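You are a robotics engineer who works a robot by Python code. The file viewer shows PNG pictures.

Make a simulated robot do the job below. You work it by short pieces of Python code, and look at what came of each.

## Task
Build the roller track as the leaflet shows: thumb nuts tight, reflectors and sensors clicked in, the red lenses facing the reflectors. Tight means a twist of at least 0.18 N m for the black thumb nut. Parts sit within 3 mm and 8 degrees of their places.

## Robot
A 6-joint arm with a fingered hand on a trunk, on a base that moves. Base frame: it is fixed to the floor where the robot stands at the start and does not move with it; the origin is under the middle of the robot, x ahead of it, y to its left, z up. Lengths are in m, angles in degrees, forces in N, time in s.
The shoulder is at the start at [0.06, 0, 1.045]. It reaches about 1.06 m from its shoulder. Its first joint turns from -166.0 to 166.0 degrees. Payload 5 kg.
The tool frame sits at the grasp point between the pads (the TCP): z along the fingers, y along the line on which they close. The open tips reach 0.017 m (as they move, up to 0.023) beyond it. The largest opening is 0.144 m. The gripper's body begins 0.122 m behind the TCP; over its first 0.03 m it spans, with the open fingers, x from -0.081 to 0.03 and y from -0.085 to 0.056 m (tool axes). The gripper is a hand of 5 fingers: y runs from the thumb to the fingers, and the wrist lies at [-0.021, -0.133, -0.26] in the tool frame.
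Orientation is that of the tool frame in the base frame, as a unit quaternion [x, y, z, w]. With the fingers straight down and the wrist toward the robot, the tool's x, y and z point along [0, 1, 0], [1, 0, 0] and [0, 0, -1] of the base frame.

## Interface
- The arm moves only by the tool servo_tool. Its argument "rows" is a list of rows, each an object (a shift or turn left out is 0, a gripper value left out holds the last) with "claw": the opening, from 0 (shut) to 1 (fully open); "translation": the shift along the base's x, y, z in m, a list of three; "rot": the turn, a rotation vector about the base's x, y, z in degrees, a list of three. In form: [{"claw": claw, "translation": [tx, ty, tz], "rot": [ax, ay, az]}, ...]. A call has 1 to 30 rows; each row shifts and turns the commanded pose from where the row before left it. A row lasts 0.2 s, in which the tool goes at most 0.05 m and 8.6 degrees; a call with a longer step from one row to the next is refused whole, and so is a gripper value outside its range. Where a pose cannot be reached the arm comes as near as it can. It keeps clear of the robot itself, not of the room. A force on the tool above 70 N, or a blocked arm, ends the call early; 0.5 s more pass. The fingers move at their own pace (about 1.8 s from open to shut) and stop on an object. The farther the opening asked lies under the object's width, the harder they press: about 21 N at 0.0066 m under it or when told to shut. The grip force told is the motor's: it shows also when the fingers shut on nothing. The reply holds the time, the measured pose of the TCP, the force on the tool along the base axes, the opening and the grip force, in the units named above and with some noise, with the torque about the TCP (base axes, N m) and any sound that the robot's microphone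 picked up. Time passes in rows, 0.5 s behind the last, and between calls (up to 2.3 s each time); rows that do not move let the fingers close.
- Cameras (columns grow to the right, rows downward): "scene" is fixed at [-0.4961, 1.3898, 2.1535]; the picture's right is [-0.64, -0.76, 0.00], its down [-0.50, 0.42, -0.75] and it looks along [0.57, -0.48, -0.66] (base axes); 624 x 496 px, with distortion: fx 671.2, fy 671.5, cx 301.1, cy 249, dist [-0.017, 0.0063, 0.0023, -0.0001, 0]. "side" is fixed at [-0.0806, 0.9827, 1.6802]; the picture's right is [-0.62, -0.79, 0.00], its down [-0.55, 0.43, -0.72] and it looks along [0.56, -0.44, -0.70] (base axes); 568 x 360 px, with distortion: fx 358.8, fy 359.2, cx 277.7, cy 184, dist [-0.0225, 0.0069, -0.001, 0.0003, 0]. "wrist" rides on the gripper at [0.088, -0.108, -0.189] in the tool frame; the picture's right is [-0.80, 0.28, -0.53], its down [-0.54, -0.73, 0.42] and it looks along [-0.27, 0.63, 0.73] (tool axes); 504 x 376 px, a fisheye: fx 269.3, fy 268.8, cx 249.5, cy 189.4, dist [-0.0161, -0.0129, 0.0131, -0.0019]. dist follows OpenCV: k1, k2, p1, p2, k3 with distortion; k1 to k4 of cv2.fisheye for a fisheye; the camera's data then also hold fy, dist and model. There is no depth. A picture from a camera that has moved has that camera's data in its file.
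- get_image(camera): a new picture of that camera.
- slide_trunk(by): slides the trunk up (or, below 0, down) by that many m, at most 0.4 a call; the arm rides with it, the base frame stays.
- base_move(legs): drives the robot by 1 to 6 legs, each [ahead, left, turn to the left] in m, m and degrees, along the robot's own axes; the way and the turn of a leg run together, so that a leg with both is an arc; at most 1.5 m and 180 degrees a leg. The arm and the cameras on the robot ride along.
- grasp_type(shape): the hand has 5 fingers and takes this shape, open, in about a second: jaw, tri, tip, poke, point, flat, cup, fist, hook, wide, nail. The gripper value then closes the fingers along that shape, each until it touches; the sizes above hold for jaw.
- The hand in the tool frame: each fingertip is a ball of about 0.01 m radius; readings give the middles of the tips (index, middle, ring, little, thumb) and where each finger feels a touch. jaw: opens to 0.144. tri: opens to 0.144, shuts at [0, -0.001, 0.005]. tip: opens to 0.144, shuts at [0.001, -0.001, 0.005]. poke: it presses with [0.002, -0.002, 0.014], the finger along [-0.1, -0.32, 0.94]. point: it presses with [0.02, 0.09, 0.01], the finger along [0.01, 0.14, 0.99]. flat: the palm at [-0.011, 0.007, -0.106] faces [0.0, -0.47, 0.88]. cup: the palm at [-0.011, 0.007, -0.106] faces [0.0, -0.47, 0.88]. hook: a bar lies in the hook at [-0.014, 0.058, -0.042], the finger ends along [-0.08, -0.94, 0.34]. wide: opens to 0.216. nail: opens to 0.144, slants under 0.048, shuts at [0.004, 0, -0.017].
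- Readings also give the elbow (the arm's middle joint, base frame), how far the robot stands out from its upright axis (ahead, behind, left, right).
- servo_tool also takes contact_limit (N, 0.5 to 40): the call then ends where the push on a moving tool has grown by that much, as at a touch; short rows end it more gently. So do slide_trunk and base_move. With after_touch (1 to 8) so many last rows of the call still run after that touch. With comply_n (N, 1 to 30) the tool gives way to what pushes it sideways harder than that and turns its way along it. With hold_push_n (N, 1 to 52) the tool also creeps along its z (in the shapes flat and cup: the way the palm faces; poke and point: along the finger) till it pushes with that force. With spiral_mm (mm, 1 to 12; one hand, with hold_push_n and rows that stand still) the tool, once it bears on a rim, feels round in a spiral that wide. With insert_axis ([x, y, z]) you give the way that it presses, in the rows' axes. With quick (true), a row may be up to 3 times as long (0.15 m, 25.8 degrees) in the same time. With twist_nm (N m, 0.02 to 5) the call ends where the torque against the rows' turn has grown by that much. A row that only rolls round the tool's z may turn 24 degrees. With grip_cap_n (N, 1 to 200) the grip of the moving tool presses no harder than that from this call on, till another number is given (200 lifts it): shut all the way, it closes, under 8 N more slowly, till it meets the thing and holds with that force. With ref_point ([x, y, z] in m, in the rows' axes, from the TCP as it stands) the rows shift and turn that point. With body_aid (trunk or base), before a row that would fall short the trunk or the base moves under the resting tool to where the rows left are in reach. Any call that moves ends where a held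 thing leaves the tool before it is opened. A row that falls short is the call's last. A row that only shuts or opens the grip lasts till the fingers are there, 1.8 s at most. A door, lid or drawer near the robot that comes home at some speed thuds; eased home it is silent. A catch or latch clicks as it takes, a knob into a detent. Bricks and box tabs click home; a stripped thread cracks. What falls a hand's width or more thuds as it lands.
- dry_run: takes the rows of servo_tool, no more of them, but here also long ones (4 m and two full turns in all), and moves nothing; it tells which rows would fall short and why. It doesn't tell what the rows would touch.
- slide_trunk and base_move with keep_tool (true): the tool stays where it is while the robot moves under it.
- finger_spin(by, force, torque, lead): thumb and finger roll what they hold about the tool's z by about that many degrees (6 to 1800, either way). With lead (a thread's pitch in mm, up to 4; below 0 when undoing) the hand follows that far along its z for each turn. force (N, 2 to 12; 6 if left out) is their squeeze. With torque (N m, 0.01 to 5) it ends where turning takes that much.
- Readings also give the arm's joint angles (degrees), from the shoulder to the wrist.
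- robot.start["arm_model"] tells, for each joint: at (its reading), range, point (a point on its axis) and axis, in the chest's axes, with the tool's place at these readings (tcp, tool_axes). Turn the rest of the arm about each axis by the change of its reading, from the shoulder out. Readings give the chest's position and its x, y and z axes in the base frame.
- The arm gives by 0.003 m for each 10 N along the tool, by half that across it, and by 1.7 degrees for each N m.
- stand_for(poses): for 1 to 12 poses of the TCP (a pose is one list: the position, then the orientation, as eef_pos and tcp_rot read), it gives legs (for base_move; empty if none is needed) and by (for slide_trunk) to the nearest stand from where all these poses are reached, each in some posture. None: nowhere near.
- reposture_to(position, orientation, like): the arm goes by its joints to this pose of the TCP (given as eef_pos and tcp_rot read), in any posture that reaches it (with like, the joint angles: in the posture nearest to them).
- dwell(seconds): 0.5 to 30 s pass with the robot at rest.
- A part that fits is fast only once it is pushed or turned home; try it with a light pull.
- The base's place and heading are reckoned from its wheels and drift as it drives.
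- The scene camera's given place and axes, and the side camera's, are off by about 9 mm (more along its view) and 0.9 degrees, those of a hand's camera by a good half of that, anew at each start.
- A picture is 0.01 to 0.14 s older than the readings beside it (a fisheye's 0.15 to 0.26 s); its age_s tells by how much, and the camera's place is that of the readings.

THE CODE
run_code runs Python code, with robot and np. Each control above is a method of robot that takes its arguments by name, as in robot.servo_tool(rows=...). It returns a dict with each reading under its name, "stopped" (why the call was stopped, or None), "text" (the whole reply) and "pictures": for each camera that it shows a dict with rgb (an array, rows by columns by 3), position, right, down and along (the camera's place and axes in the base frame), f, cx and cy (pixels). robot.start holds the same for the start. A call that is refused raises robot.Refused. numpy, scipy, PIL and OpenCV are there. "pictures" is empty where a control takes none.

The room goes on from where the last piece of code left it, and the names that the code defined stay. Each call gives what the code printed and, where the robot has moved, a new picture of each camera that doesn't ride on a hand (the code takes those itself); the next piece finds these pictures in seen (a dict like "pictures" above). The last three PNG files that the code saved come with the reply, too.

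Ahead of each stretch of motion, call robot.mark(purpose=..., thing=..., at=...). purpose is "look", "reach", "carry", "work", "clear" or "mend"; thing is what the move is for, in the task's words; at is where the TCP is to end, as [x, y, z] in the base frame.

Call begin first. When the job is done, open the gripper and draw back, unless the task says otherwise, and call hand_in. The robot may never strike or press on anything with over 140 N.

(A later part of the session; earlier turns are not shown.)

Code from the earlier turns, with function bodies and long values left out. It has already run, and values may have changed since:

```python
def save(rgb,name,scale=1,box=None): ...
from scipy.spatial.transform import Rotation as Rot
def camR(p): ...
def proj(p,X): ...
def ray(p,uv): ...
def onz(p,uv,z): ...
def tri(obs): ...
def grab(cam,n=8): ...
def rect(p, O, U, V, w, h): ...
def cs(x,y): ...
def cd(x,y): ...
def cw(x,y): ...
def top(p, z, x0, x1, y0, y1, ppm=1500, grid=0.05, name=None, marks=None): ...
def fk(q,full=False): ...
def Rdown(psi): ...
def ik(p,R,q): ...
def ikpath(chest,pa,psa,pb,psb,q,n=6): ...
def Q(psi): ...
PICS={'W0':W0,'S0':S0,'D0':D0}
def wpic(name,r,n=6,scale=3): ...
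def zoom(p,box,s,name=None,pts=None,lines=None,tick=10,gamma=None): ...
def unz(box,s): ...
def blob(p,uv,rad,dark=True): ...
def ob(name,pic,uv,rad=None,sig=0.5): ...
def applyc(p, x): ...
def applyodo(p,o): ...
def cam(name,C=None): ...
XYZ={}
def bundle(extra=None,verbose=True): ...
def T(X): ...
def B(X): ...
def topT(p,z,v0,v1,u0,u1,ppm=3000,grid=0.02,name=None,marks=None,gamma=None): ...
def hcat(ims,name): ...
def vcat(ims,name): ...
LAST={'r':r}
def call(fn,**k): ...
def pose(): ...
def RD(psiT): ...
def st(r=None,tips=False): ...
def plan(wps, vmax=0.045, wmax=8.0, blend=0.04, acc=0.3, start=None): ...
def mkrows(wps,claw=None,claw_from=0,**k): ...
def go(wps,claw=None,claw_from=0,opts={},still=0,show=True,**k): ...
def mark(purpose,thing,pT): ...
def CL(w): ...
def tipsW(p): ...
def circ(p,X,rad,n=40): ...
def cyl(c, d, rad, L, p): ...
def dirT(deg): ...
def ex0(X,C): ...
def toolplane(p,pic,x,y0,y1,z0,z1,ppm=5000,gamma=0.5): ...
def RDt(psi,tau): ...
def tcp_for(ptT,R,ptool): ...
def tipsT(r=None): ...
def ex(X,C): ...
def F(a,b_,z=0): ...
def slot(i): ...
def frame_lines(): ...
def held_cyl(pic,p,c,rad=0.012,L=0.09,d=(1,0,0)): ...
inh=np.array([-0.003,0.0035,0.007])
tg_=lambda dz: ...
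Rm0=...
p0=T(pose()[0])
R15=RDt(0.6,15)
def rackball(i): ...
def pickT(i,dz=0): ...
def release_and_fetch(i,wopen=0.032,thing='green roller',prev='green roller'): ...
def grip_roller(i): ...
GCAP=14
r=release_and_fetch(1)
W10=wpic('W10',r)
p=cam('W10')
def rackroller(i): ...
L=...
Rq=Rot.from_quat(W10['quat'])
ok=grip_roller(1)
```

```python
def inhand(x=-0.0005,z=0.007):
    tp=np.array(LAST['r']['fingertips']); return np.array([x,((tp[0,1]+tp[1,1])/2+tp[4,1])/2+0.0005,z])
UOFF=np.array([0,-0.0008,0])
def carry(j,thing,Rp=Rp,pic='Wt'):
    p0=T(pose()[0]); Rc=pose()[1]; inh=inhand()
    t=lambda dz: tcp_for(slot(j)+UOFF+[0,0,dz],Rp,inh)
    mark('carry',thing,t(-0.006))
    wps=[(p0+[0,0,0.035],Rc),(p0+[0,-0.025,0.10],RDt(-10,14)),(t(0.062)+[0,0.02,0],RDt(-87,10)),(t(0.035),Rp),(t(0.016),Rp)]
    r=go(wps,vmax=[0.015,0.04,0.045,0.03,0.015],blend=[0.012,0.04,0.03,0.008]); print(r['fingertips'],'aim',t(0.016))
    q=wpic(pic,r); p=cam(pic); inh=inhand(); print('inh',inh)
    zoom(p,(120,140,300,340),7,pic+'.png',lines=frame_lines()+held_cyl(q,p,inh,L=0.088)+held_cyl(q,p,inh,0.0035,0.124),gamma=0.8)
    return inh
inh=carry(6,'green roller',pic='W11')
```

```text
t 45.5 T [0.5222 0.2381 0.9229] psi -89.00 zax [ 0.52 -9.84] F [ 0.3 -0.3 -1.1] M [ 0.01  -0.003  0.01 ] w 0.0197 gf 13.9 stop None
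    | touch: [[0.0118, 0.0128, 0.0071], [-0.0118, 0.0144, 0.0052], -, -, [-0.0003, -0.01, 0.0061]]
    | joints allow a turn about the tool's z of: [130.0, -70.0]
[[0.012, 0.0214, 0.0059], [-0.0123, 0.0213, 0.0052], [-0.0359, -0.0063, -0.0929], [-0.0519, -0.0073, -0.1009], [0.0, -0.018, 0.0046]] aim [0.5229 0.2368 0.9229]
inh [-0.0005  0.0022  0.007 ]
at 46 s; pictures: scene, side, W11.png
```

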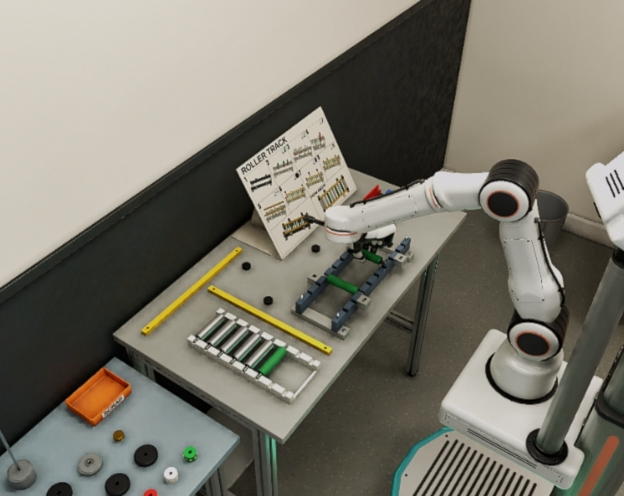

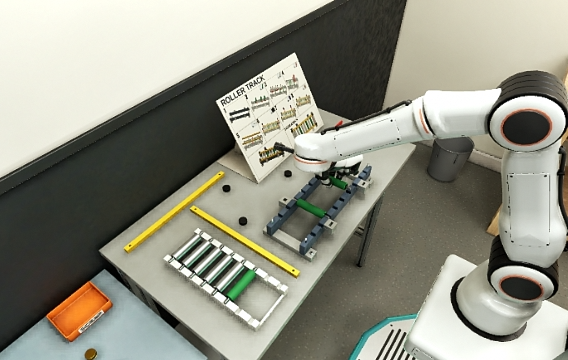

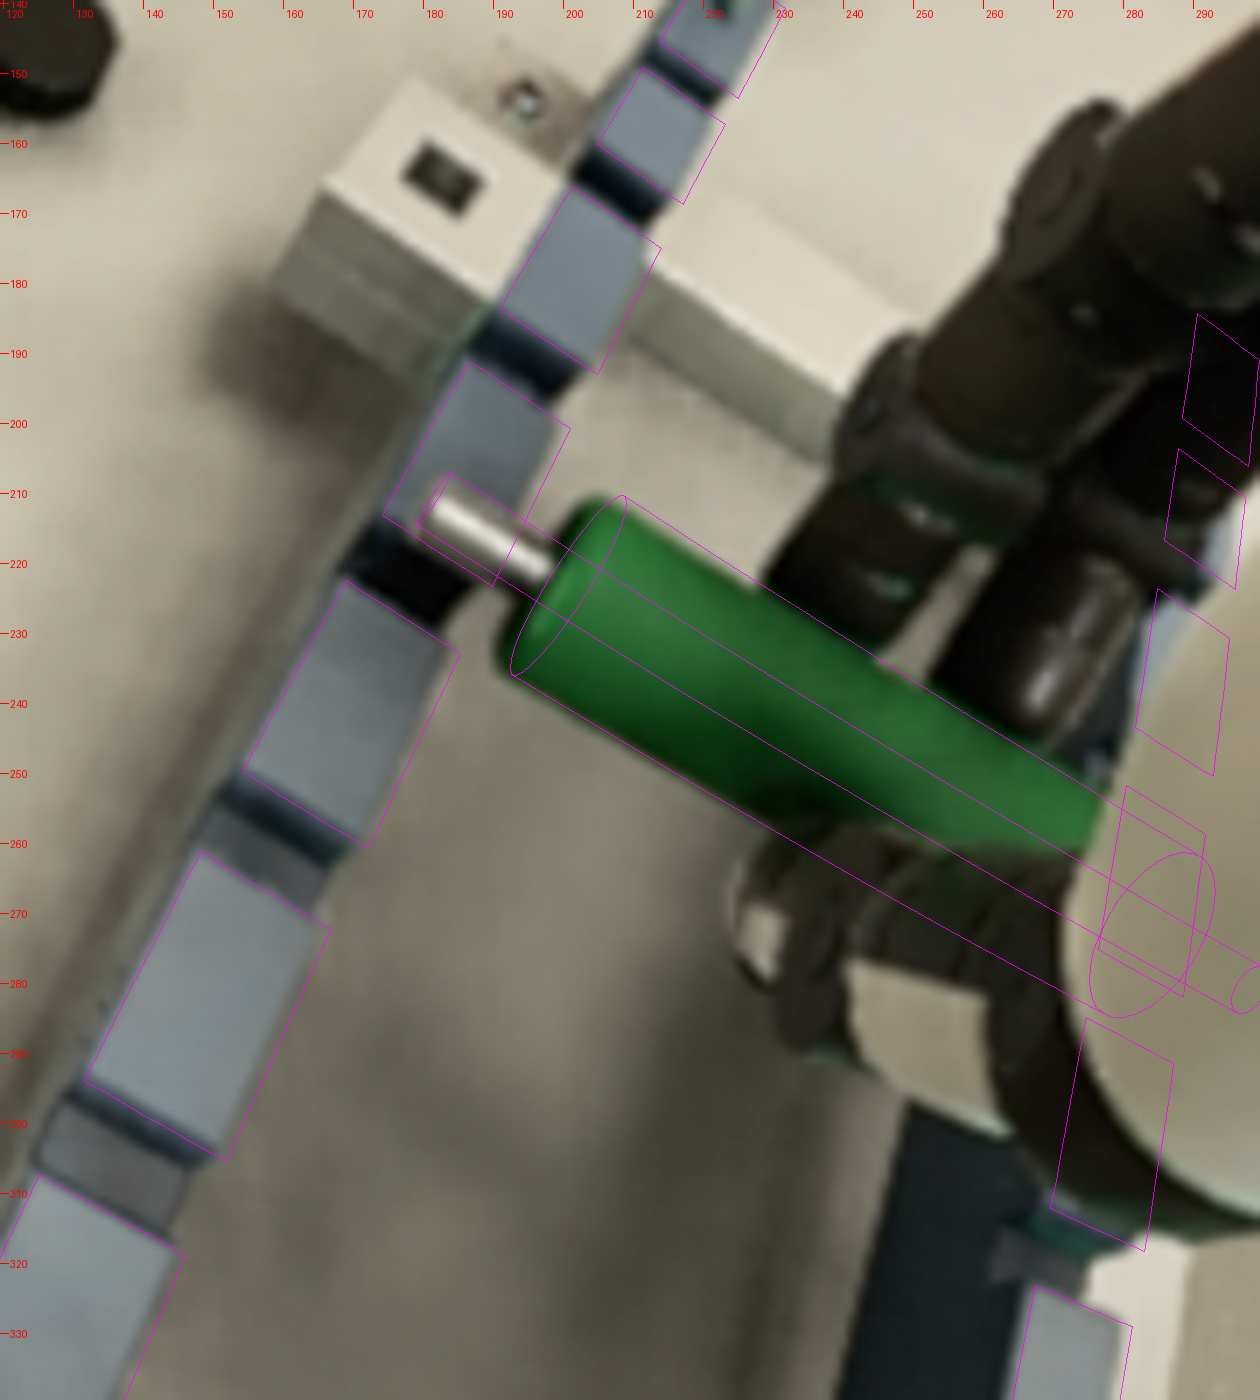

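```python
def seat(j,inh,Rp=Rp,lim=4):
    t=lambda dz: tcp_for(slot(j)+UOFF+[0,0,dz],Rp,inh)
    r=go([(t(0.009),Rp),(t(-0.0075),Rp)],vmax=0.004,acc=1,blend=0.002,opts=dict(contact_limit=lim))
    ax=T(pose()[0]+pose()[1].apply(inh))-slot(j); print('axis',ax); return ax
ax=seat(6,inh)
if ax[2]<-0.0045:
    r=release_and_fetch(2)
    ok=grip_roller(2); print(ok)
```

```text
t 47.5 T [0.5231 0.2356 0.9021] psi -89.62 zax [-0.35 -9.86] F [-0.7  0.5  0.9] M [ 0.009 -0.044 -0.01 ] w 0.0201 gf 13.4 stop stopped in row 6: the force on the tool changed by as much as was asked; the commanded pose now lies on the row's line, as far along as the tool got
    | touch: [[0.0118, 0.013, 0.0067], [-0.0128, 0.0125, 0.0047], -, -, [0.0001, -0.0099, 0.0058]]
    | joints allow a turn about the tool's z of: [130.0, -70.0]
    | stopped in row 6: the force on the tool changed by as much as was asked; the commanded pose now lies on the row's line, as far along as the tool got
axis [ 0.0001 -0.0019 -0.0048]
t 49.0 T [0.5226 0.2363 0.9006] psi -89.62 zax [-0.35 -9.86] F [-0.2 -0.5  0.4] M [0. 0. 0.] w 0.0337 gf 0.0 stop None
    | mean force: [0.11, -0.31, 0.64]
    | joints allow a turn about the tool's z of: [130.0, -70.0]
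[[0.0135, 0.0264, 0.0055], [-0.0128, 0.0261, 0.0054], [-0.035, -0.0093, -0.0802], [-0.0519, -0.0103, -0.0899], [-0.0002, -0.0265, 0.0038]]
t 53.4 T [0.5293 0.6532 0.8854] psi 0.81 zax [14.77  0.27] F [-0.5  0.2 -0.8] M [-0.019  0.005  0.   ] w 0.027 gf 0.1 stop None
    | joints allow a turn about the tool's z of: [180.0, -30.0]
17 [[0.0118, 0.0228, 0.0062], [-0.0115, 0.0234, 0.0059], [-0.0346, -0.0102, -0.0799], [-0.0517, -0.0118, -0.0883], [-0.0001, -0.0252, 0.0042]] aim [0.529  0.6533 0.8839]
t 54.9 T [0.5295 0.6532 0.8701] psi 0.05 zax [14.86  0.24] F [-1.4  0.9  3.4] M [-0.041 -0.113  0.   ] w 0.0276 gf 0.1 stop None
    | touch: [-, [-0.0119, 0.0292, 0.0085], -, -, -]
    | joints allow a turn about the tool's z of: [170.0, -30.0]
[[-0.0011  0.0115  0.0016]
 [-0.0021 -0.0125  0.0026]
 [-0.0479 -0.0005 -0.009 ]]
t 55.8 T [0.53   0.6531 0.8696] psi 0.05 zax [14.86  0.24] F [-0.2  0.3  2.8] M [-0.001 -0.082 -0.05 ] w 0.0213 gf 14.7 stop None
    | mean force: [-1.25, -0.2, 3.36]
    | touch: [[0.0119, 0.0134, 0.0065], [-0.0122, 0.019, 0.0066], -, -, [-0.0005, -0.0111, 0.0043]]
    | joints allow a turn about the tool's z of: [170.0, -30.0]
[[0.0123, 0.0211, 0.0062], [-0.012, 0.0207, 0.0044], [-0.0351, -0.0104, -0.0811], [-0.0514, -0.0108, -0.0914], [0.0004, -0.0184, 0.0039]]
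True
at 56 s; pictures: scene, side
```

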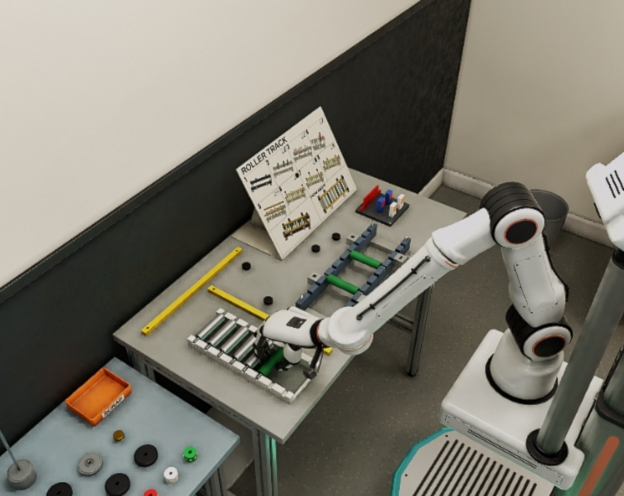

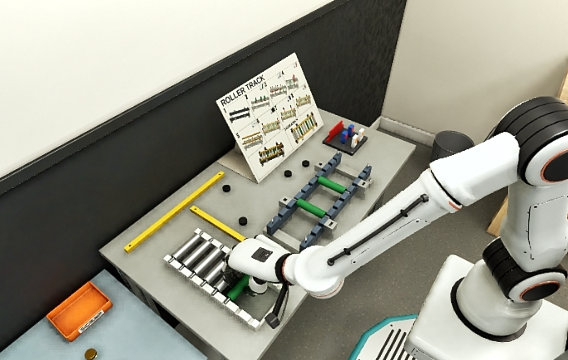

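```python
inh=carry(8,'green roller',pic='W12')
p=cam('W12'); save(p['rgb'],'a.png',3)
```

```text
t 60.7 T [0.5227 0.157  0.92  ] psi -89.29 zax [-0.08 -9.77] F [-0.2 -0.5 -1.8] M [ 0.01  -0.003  0.01 ] w 0.0215 gf 14.2 stop None
    | touch: [[0.0129, 0.0126, 0.0066], [-0.0119, 0.0127, 0.0064], -, -, [0.0007, -0.0111, 0.0032]]
    | joints allow a turn about the tool's z of: [140.0, -60.0]
[[0.0132, 0.0197, 0.0055], [-0.012, 0.0207, 0.0044], [-0.0358, -0.0062, -0.0924], [-0.0535, -0.0062, -0.0989], [0.0006, -0.0187, 0.0035]] aim [0.5237 0.1563 0.923 ]
inh [-0.0005  0.0012  0.007 ]
at 61 s; pictures: scene, side, W12.png, a.png
```

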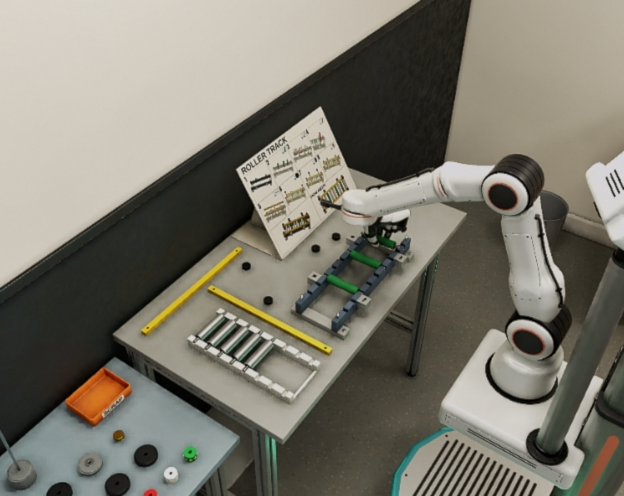

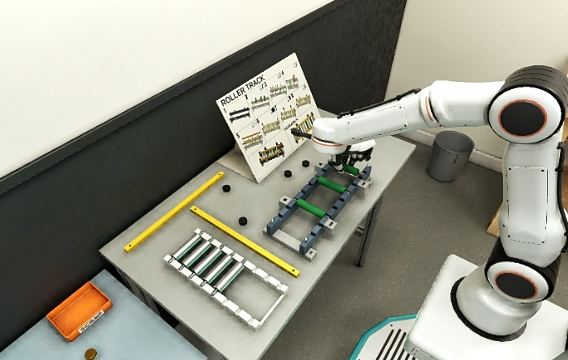

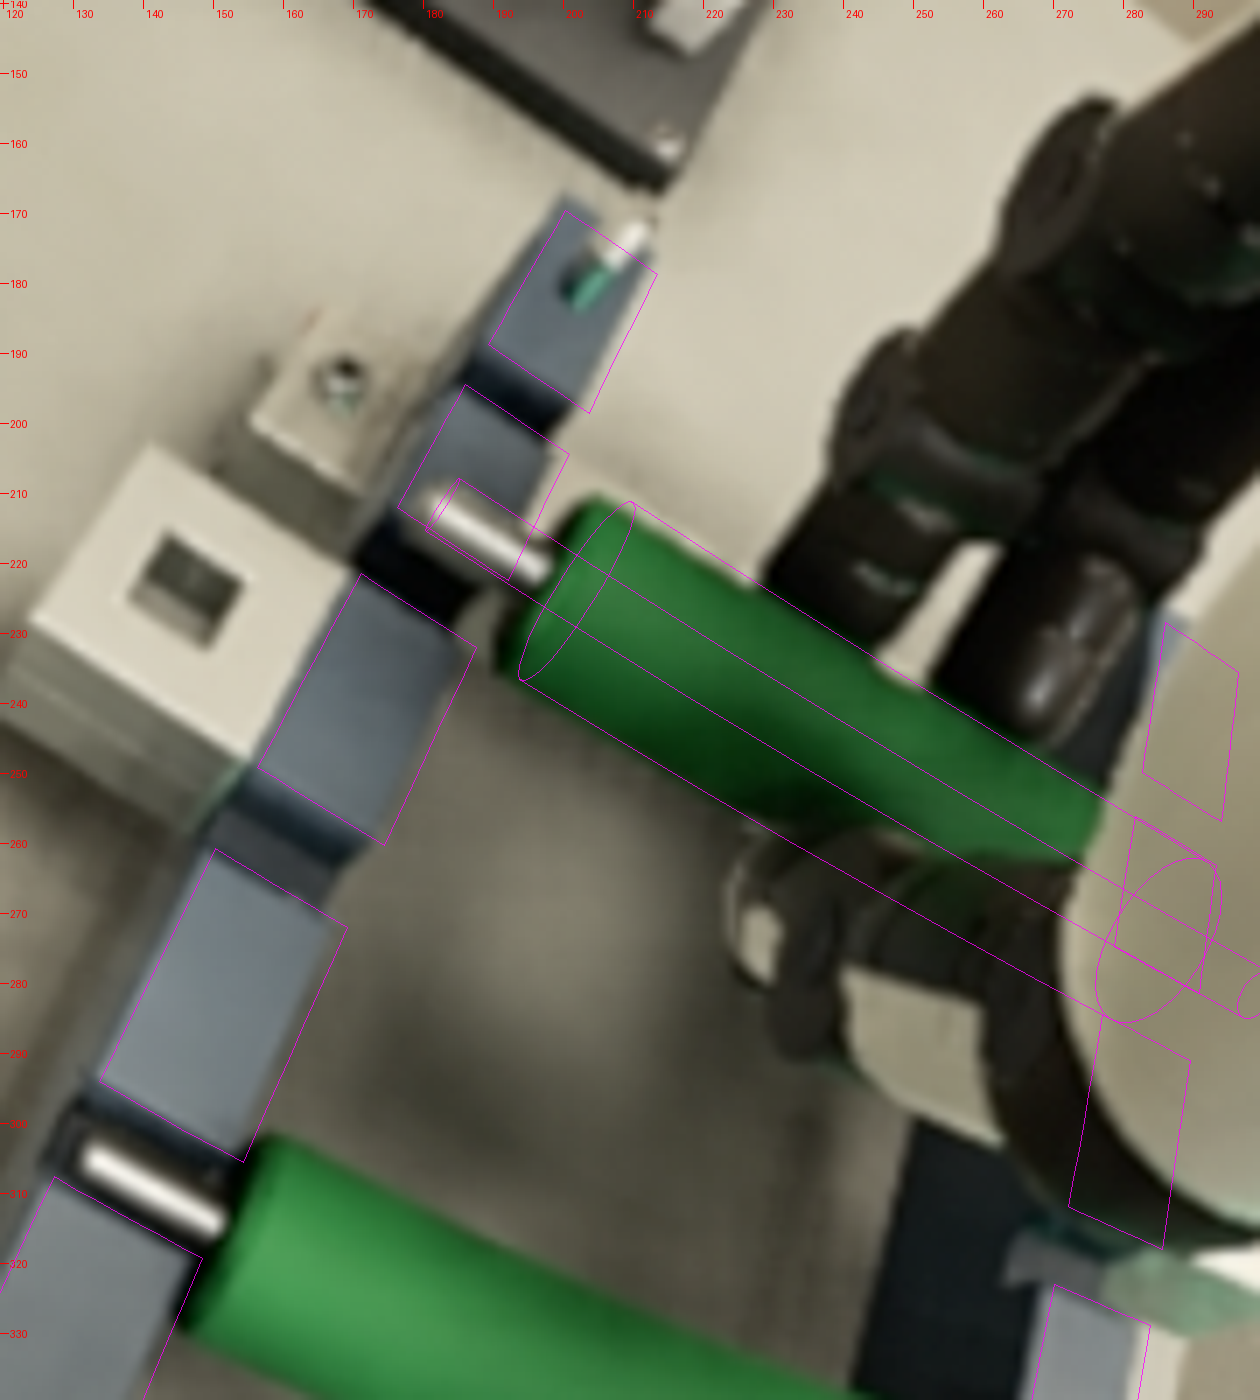

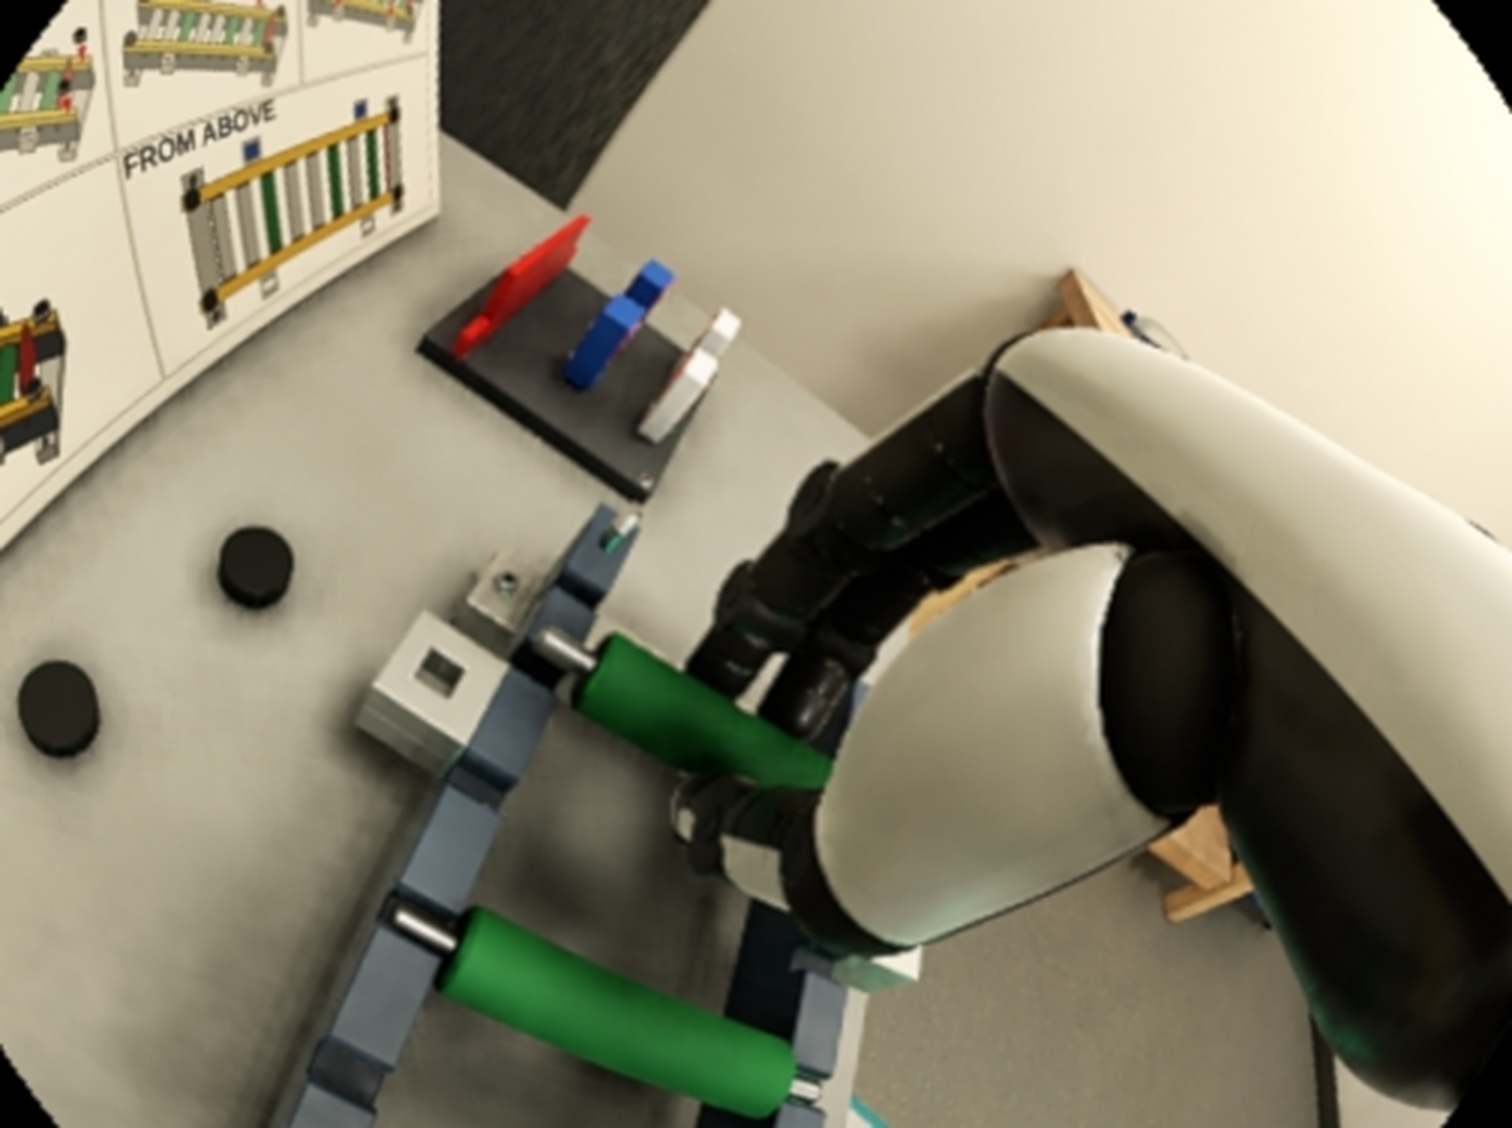

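```python
inh[0]=0.0005
ax=seat(8,inh)
if ax[2]<-0.004:
    r=release_and_fetch(3,thing='steel roller')
    GCAP=16
    ok=grip_roller(3); print(ok)
```

```text
t 62.2 T [0.5235 0.1554 0.9022] psi -89.21 zax [  0.34 -10.16] F [ 0.2 -0.4  2.2] M [-0.012 -0.007  0.   ] w 0.0217 gf 14.0 stop None
    | touch: [[0.0126, 0.0125, 0.0057], [-0.0128, 0.0127, 0.0064], -, -, [0.0008, -0.0105, 0.004]]
    | joints allow a turn about the tool's z of: [140.0, -60.0]
axis [ 0.0008 -0.0013 -0.0049]
t 63.7 T [0.5244 0.1558 0.9008] psi -89.32 zax [  0.22 -10.15] F [ 0.1 -0.2 -0.8] M [-0.007  0.012 -0.01 ] w 0.03 gf 0.0 stop None
    | mean force: [-0.13, -0.19, 1.19]
    | joints allow a turn about the tool's z of: [140.0, -60.0]
[[0.0132, 0.0266, 0.0054], [-0.0129, 0.0256, 0.005], [-0.0352, -0.0102, -0.0807], [-0.0522, -0.0099, -0.0907], [-0.0007, -0.0268, 0.0057]]
t 68.4 T [0.5695 0.6532 0.8833] psi 0.59 zax [14.66  0.01] F [ 0.2 -0.5  0.3] M [0.   0.   0.02] w 0.0265 gf 0.0 stop None
    | joints allow a turn about the tool's z of: [180.0, -20.0]
18 [[0.0115, 0.023, 0.0049], [-0.0132, 0.0233, 0.0064], [-0.0348, -0.0102, -0.0792], [-0.0524, -0.012, -0.0884], [0.0002, -0.025, 0.0044]] aim [0.569  0.6537 0.8839]
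t 69.7 T [0.571  0.6533 0.8698] psi 0.53 zax [15.04 -0.13] F [-1.  -1.1  2.9] M [-0.034 -0.126 -0.07 ] w 0.027 gf 0.0 stop None
    | touch: [-, [-0.0122, 0.0276, 0.008], -, -, -]
    | joints allow a turn about the tool's z of: [180.0, -20.0]
[[ 0.0002  0.011   0.0026]
 [-0.0007 -0.0131  0.0025]
 [-0.0461 -0.0008 -0.0095]]
t 71.0 T [0.5699 0.6541 0.8688] psi 0.52 zax [14.97 -0.04] F [-0.8 -0.7  3.8] M [ 0.009 -0.044 -0.03 ] w 0.0203 gf 15.5 stop None
    | mean force: [-1.27, -0.82, 3.25]
    | touch: [[0.0124, 0.0139, 0.007], [-0.0121, 0.0176, 0.0063], -, -, [0.0003, -0.0096, 0.0055]]
    | joints allow a turn about the tool's z of: [180.0, -20.0]
[[0.0124, 0.021, 0.0063], [-0.0131, 0.0206, 0.0054], [-0.0353, -0.0094, -0.087], [-0.0512, -0.0095, -0.0959], [0.0, -0.0188, 0.0043]]
True
at 71 s; pictures: scene, side
```

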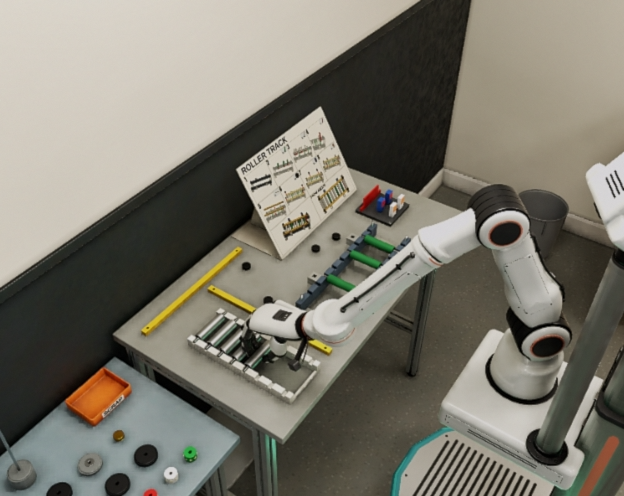

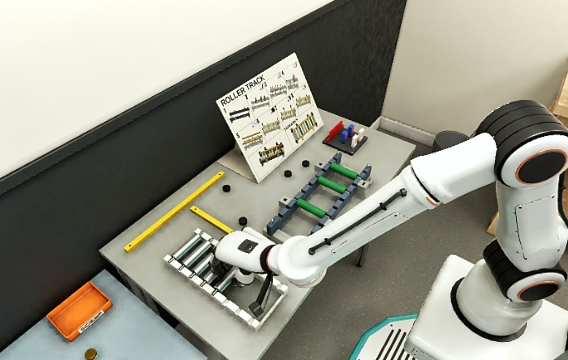

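```python
Rp15=RDt(-89.45,15)
inh=carry(2,'steel roller',Rp=Rp15,pic='W13')
```

```text
t 75.3 T [0.5215 0.3968 0.9228] psi -89.28 zax [  0.55 -14.84] F [-0.2 -0.1 -0.5] M [0.053 0.006 0.03 ] w 0.02 gf 16.3 stop None
    | touch: [[0.0129, 0.0141, 0.0068], [-0.0112, 0.0141, 0.0064], -, -, [0.0002, -0.0097, 0.0056]]
    | joints allow a turn about the tool's z of: [110.0, -90.0]
[[0.0131, 0.0206, 0.0057], [-0.0131, 0.0206, 0.0054], [-0.0354, -0.007, -0.0918], [-0.0517, -0.0066, -0.0997], [0.0, -0.0188, 0.0043]] aim [0.5214 0.3967 0.9228]
inh [-0.0005  0.0014  0.007 ]
at 75 s; pictures: scene, side, W13.png
```

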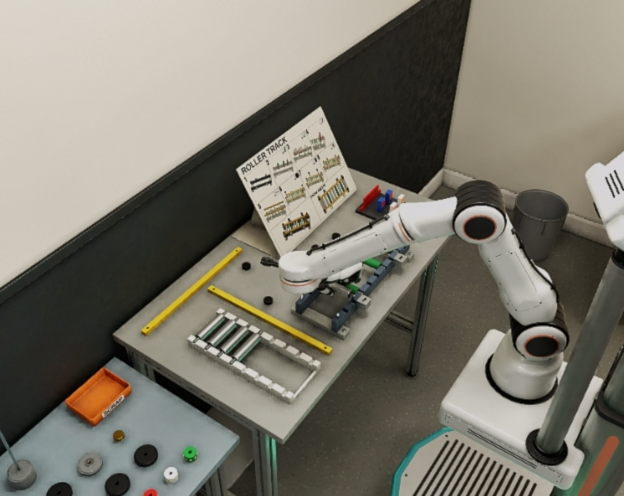

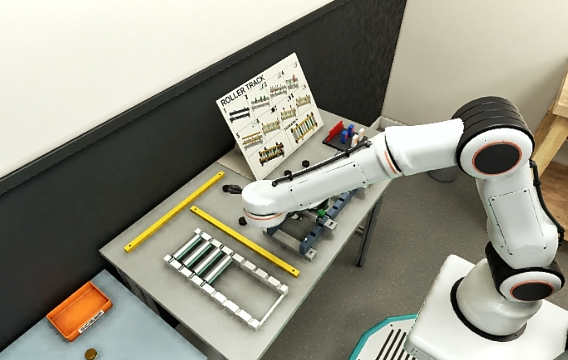

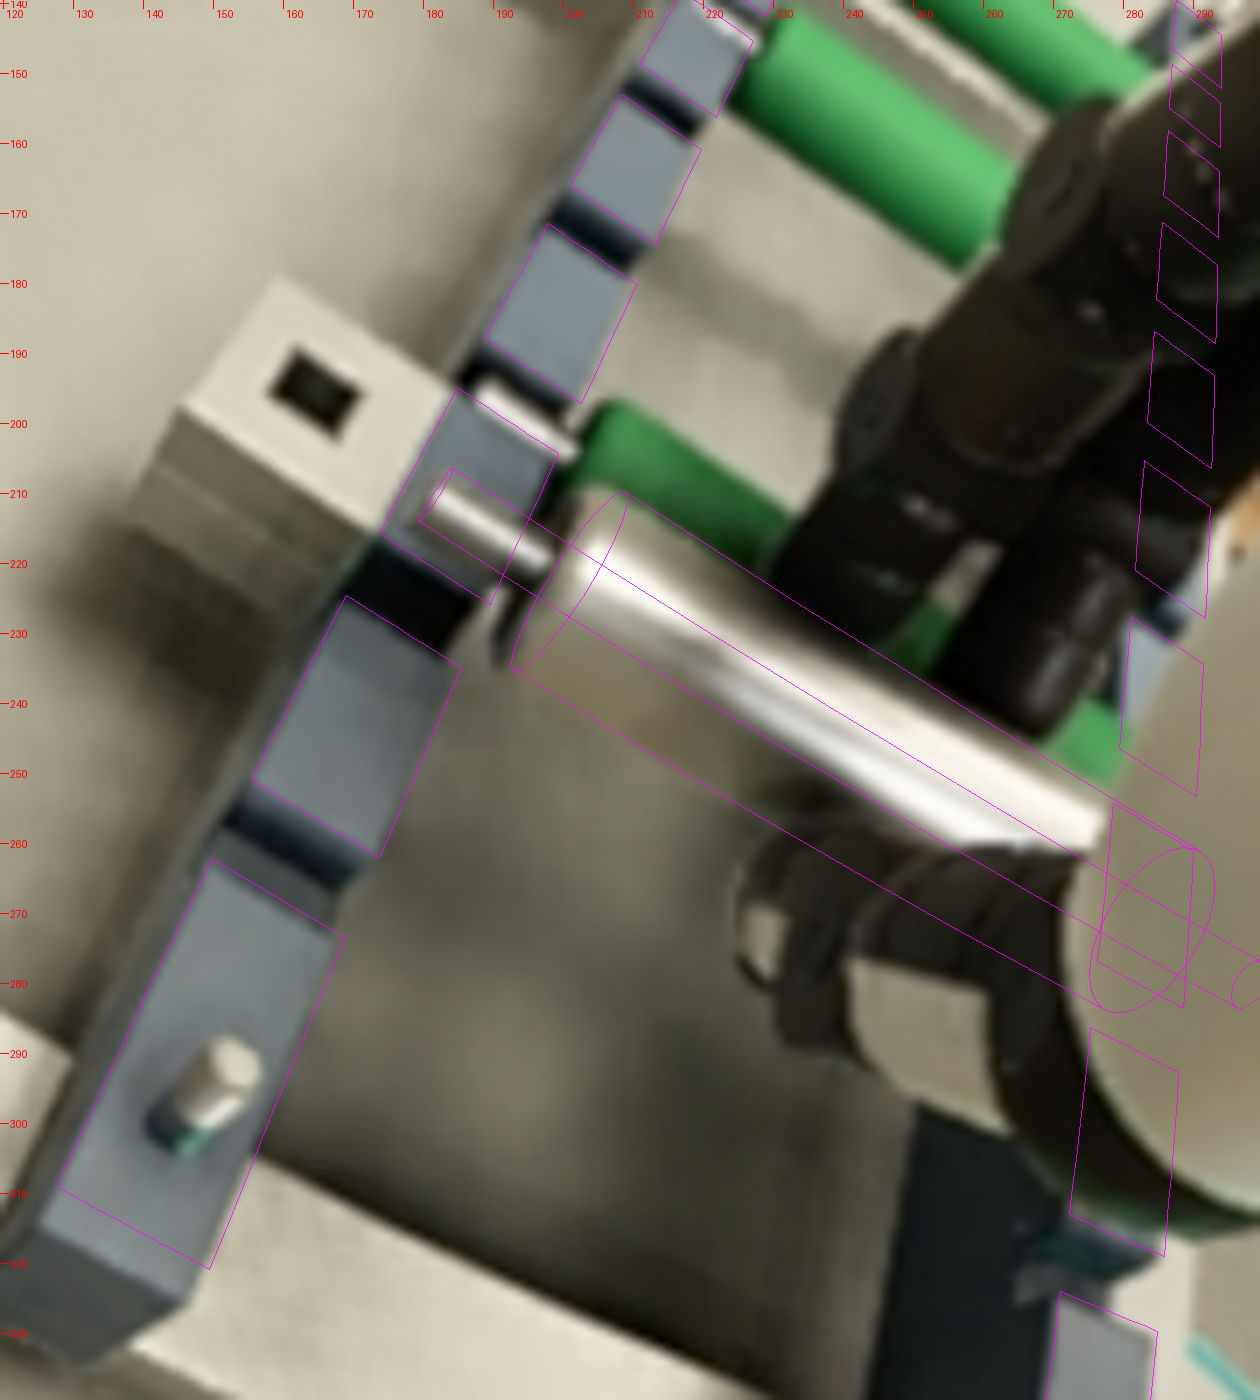

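```python
def seat(j,inh,Rp=Rp,lim=4,dz=-0.0075):
    t=lambda dz: tcp_for(slot(j)+UOFF+[0,0,dz],Rp,inh)
    r=go([(t(0.009),Rp),(t(dz),Rp)],vmax=0.004,acc=1,blend=0.002,opts=dict(contact_limit=lim))
    ax=T(pose()[0]+pose()[1].apply(inh))-slot(j); print('axis',ax); return ax
UOFF=np.array([0,-0.0006,0])
inh[0]=0.0005
ax=seat(2,inh,Rp15,dz=-0.0035)
if ax[2]<0.001:
    mark('clear','steel roller',T(pose()[0])+[0,0,0.03])
    r=call('servo_tool',rows=[{'claw':CL(0.026)}]); st(); print(r['fingertips'])
    q=wpic('W14',r); p=cam('W14'); zoom(p,(120,140,300,340),7,'W14.png',lines=frame_lines()+cyl(slot(2)-[0,0,0.0063],dirT(0.55),0.012,0.09,p),gamma=0.8)
```

```text
t 76.8 T [0.5207 0.3962 0.9032] psi -89.85 zax [  0.25 -14.81] F [ 0.9 -0.2 -0.7] M [ 0.014 -0.024  0.   ] w 0.0199 gf 16.3 stop None
    | touch: [[0.0119, 0.0134, 0.0082], [-0.0124, 0.0134, 0.0058], -, -, [0.0002, -0.0102, 0.0045]]
    | joints allow a turn about the tool's z of: [110.0, -90.0]
axis [ 0.0003 -0.0011 -0.0036]
t 77.8 T [0.5213 0.3976 0.9044] psi -89.85 zax [  0.25 -14.81] F [-0.6 -0.8  0.4] M [-0.043  0.032  0.   ] w 0.0254 gf 0.0 stop None
    | mean force: [-0.07, 0.31, -0.37]
    | touch: [-, [-0.0142, 0.0321, 0.0109], -, -, -]
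    | joints allow a turn about the tool's z of: [110.0, -90.0]
[[0.0115, 0.0234, 0.0065], [-0.0126, 0.0233, 0.0045], [-0.0356, -0.0058, -0.0931], [-0.053, -0.0069, -0.1017], [0.0001, -0.0212, 0.0039]]
at 78 s; pictures: scene, side, W14.png
```

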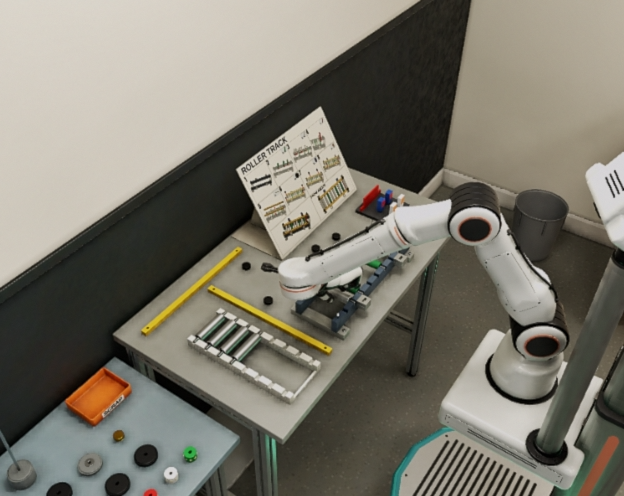

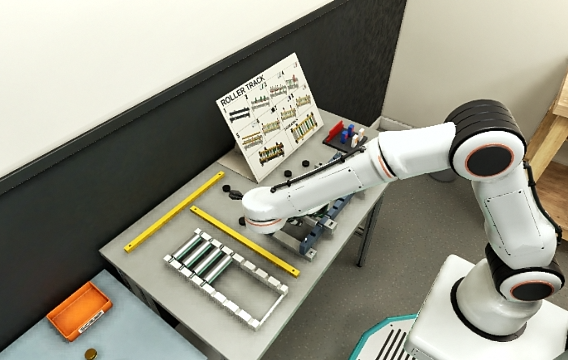

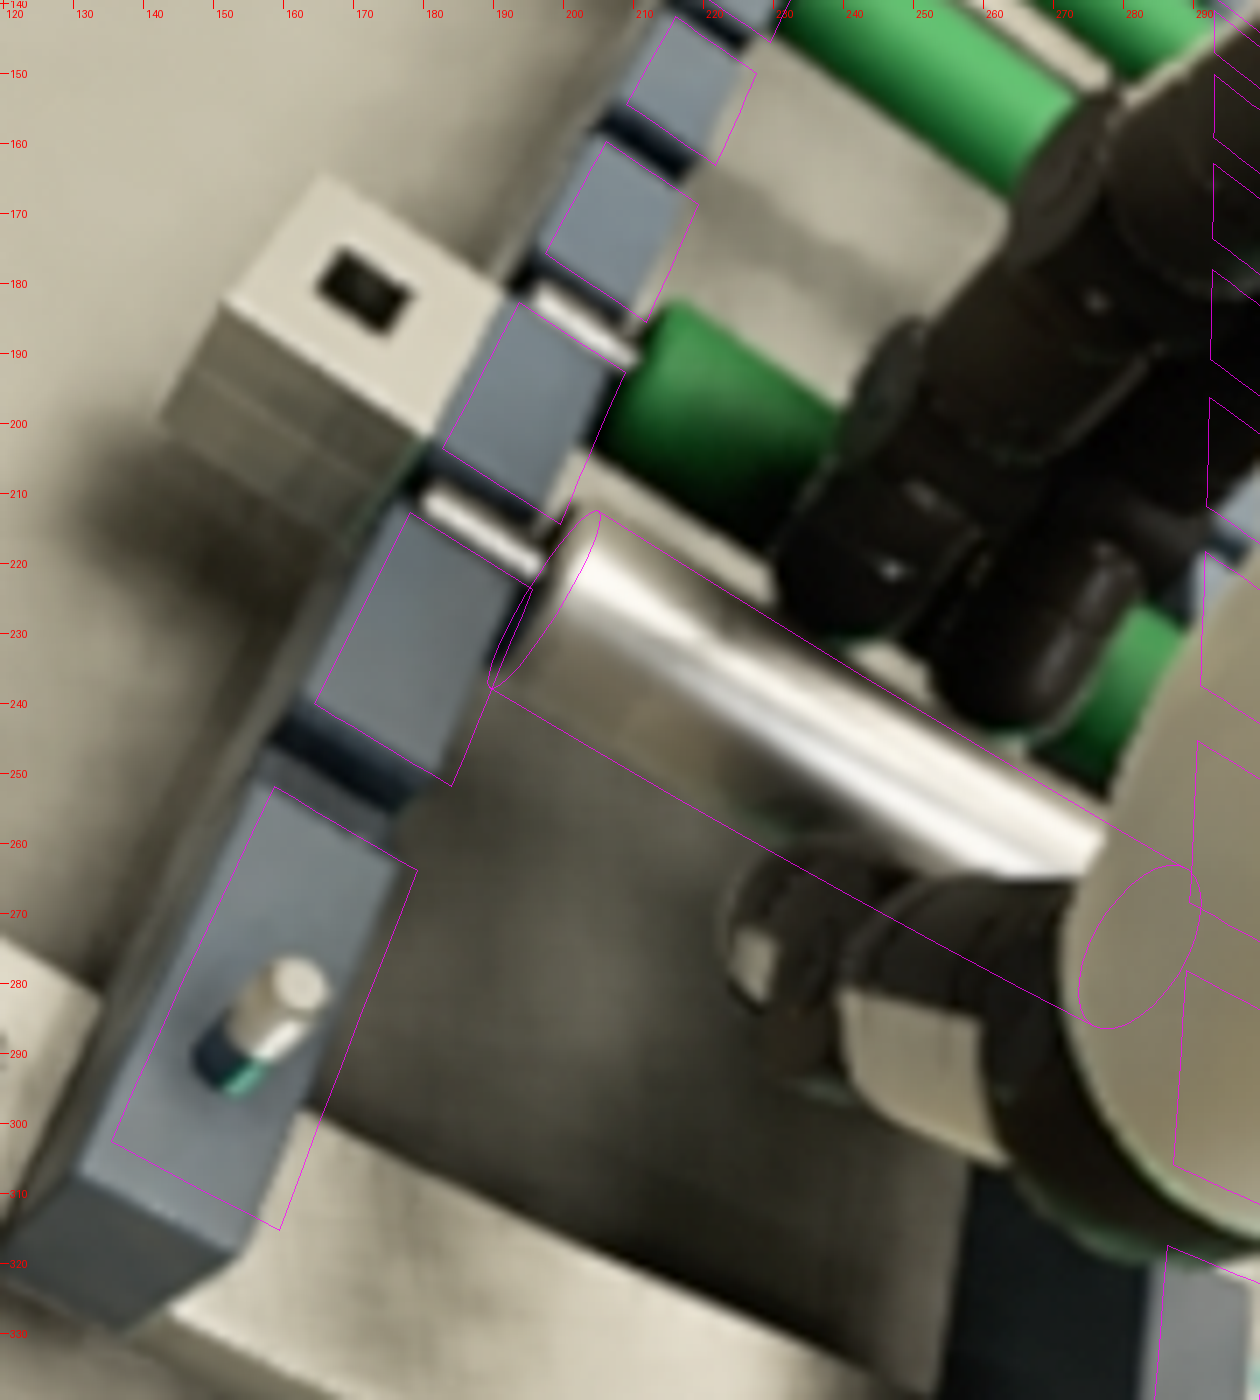

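```python
def fetch(i,thing='steel roller'):
    p0=T(pose()[0]); Rc=pose()[1]
    mark('reach',thing,pickT(i))
    pre=pickT(i,0.016)
    wps=[(p0+[0,0,0.024],Rc),(p0+[0,0.02,0.064],RDt(-84,12)),(np.r_[pre[:2]+[0,-0.02],0.955],RDt(-8,15)),(pre+[0,0,0.025],R15),(pre,R15)]
    rows=mkrows(wps,vmax=[0.015,0.045,0.045,0.045,0.02],blend=[0.01,0.04,0.04,0.01])
    for k,row in enumerate(rows):
        if k==5: row['claw']=CL(0.038)
        if k==9: row['claw']=CL(0.027)
    r=call('servo_tool',rows=rows); st(); print(len(rows),r['fingertips'],'aim',pre); return r
def inhand(x=0.0005,z=0.007):
    tp=np.array(LAST['r']['fingertips']); return np.array([x,((tp[0,1]+tp[1,1])/2+tp[4,1])/2+0.0005,z])
r=fetch(4)
if grip_roller(4): inh=carry(1,'steel roller',Rp=Rp15,pic='W15')
```

```text
t 81.7 T [0.6094 0.653  0.8816] psi 0.95 zax [14.89 -0.06] F [ 0.9  0.1 -0.8] M [ 0.049  0.028 -0.02 ] w 0.0272 gf 0.1 stop None
    | joints allow a turn about the tool's z of: [190.0, -20.0]
17 [[0.0115, 0.0234, 0.0065], [-0.0124, 0.0235, 0.006], [-0.0347, -0.0107, -0.0796], [-0.0514, -0.0122, -0.0881], [0.0004, -0.0245, 0.0038]] aim [0.609  0.6541 0.8839]
t 83.4 T [0.609  0.6541 0.8695] psi 0.32 zax [14.78  0.21] F [ 0.7 -0.4  1.6] M [-0.008 -0.029 -0.04 ] w 0.0275 gf 0.0 stop stopped in row 4: the force on the tool changed by as much as was asked; the commanded pose now lies on the row's line, as far along as the tool got
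    | touch: [[0.0123, 0.0146, 0.0061], [-0.0123, 0.0263, 0.0078], -, -, -]
    | joints allow a turn about the tool's z of: [180.0, -20.0]
    | stopped in row 4: the force on the tool changed by as much as was asked; the commanded pose now lies on the row's line, as far along as the tool got
[[-0.0009  0.0129  0.0013]
 [-0.0008 -0.0126  0.0012]
 [-0.0479 -0.0001 -0.009 ]]
t 84.5 T [0.6085 0.6553 0.8708] psi 0.23 zax [14.77  0.19] F [ 0.4 -0.4 -0.4] M [-0.008 -0.029 -0.01 ] w 0.0227 gf 16.1 stop None
    | mean force: [0.18, -0.2, 1.13]
    | touch: [[0.013, 0.0151, 0.0056], [-0.0121, 0.0145, 0.006], -, -, [0.0, -0.0091, 0.0047]]
    | joints allow a turn about the tool's z of: [180.0, -20.0]
[[0.0134, 0.022, 0.0054], [-0.0123, 0.0232, 0.0047], [-0.0345, -0.0092, -0.0815], [-0.0511, -0.0112, -0.0909], [-0.0002, -0.0168, 0.0028]]
t 88.7 T [0.5208 0.4371 0.9202] psi -89.18 zax [ -0.14 -14.87] F [ 0.5  0.5 -1.2] M [-0.034 -0.012  0.02 ] w 0.0211 gf 16.3 stop None
    | touch: [[0.0113, 0.0149, 0.0063], [-0.0114, 0.015, 0.0055], -, -, [0.0, -0.0092, 0.0055]]
    | joints allow a turn about the tool's z of: [110.0, -100.0]
[[0.0115, 0.0218, 0.0055], [-0.0115, 0.0221, 0.0059], [-0.0356, -0.0062, -0.0921], [-0.0517, -0.0084, -0.1001], [-0.0002, -0.0168, 0.0028]] aim [0.52   0.4387 0.9223]
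inh [0.0005 0.0031 0.007 ]
at 89 s; pictures: scene, side, W15.png
```

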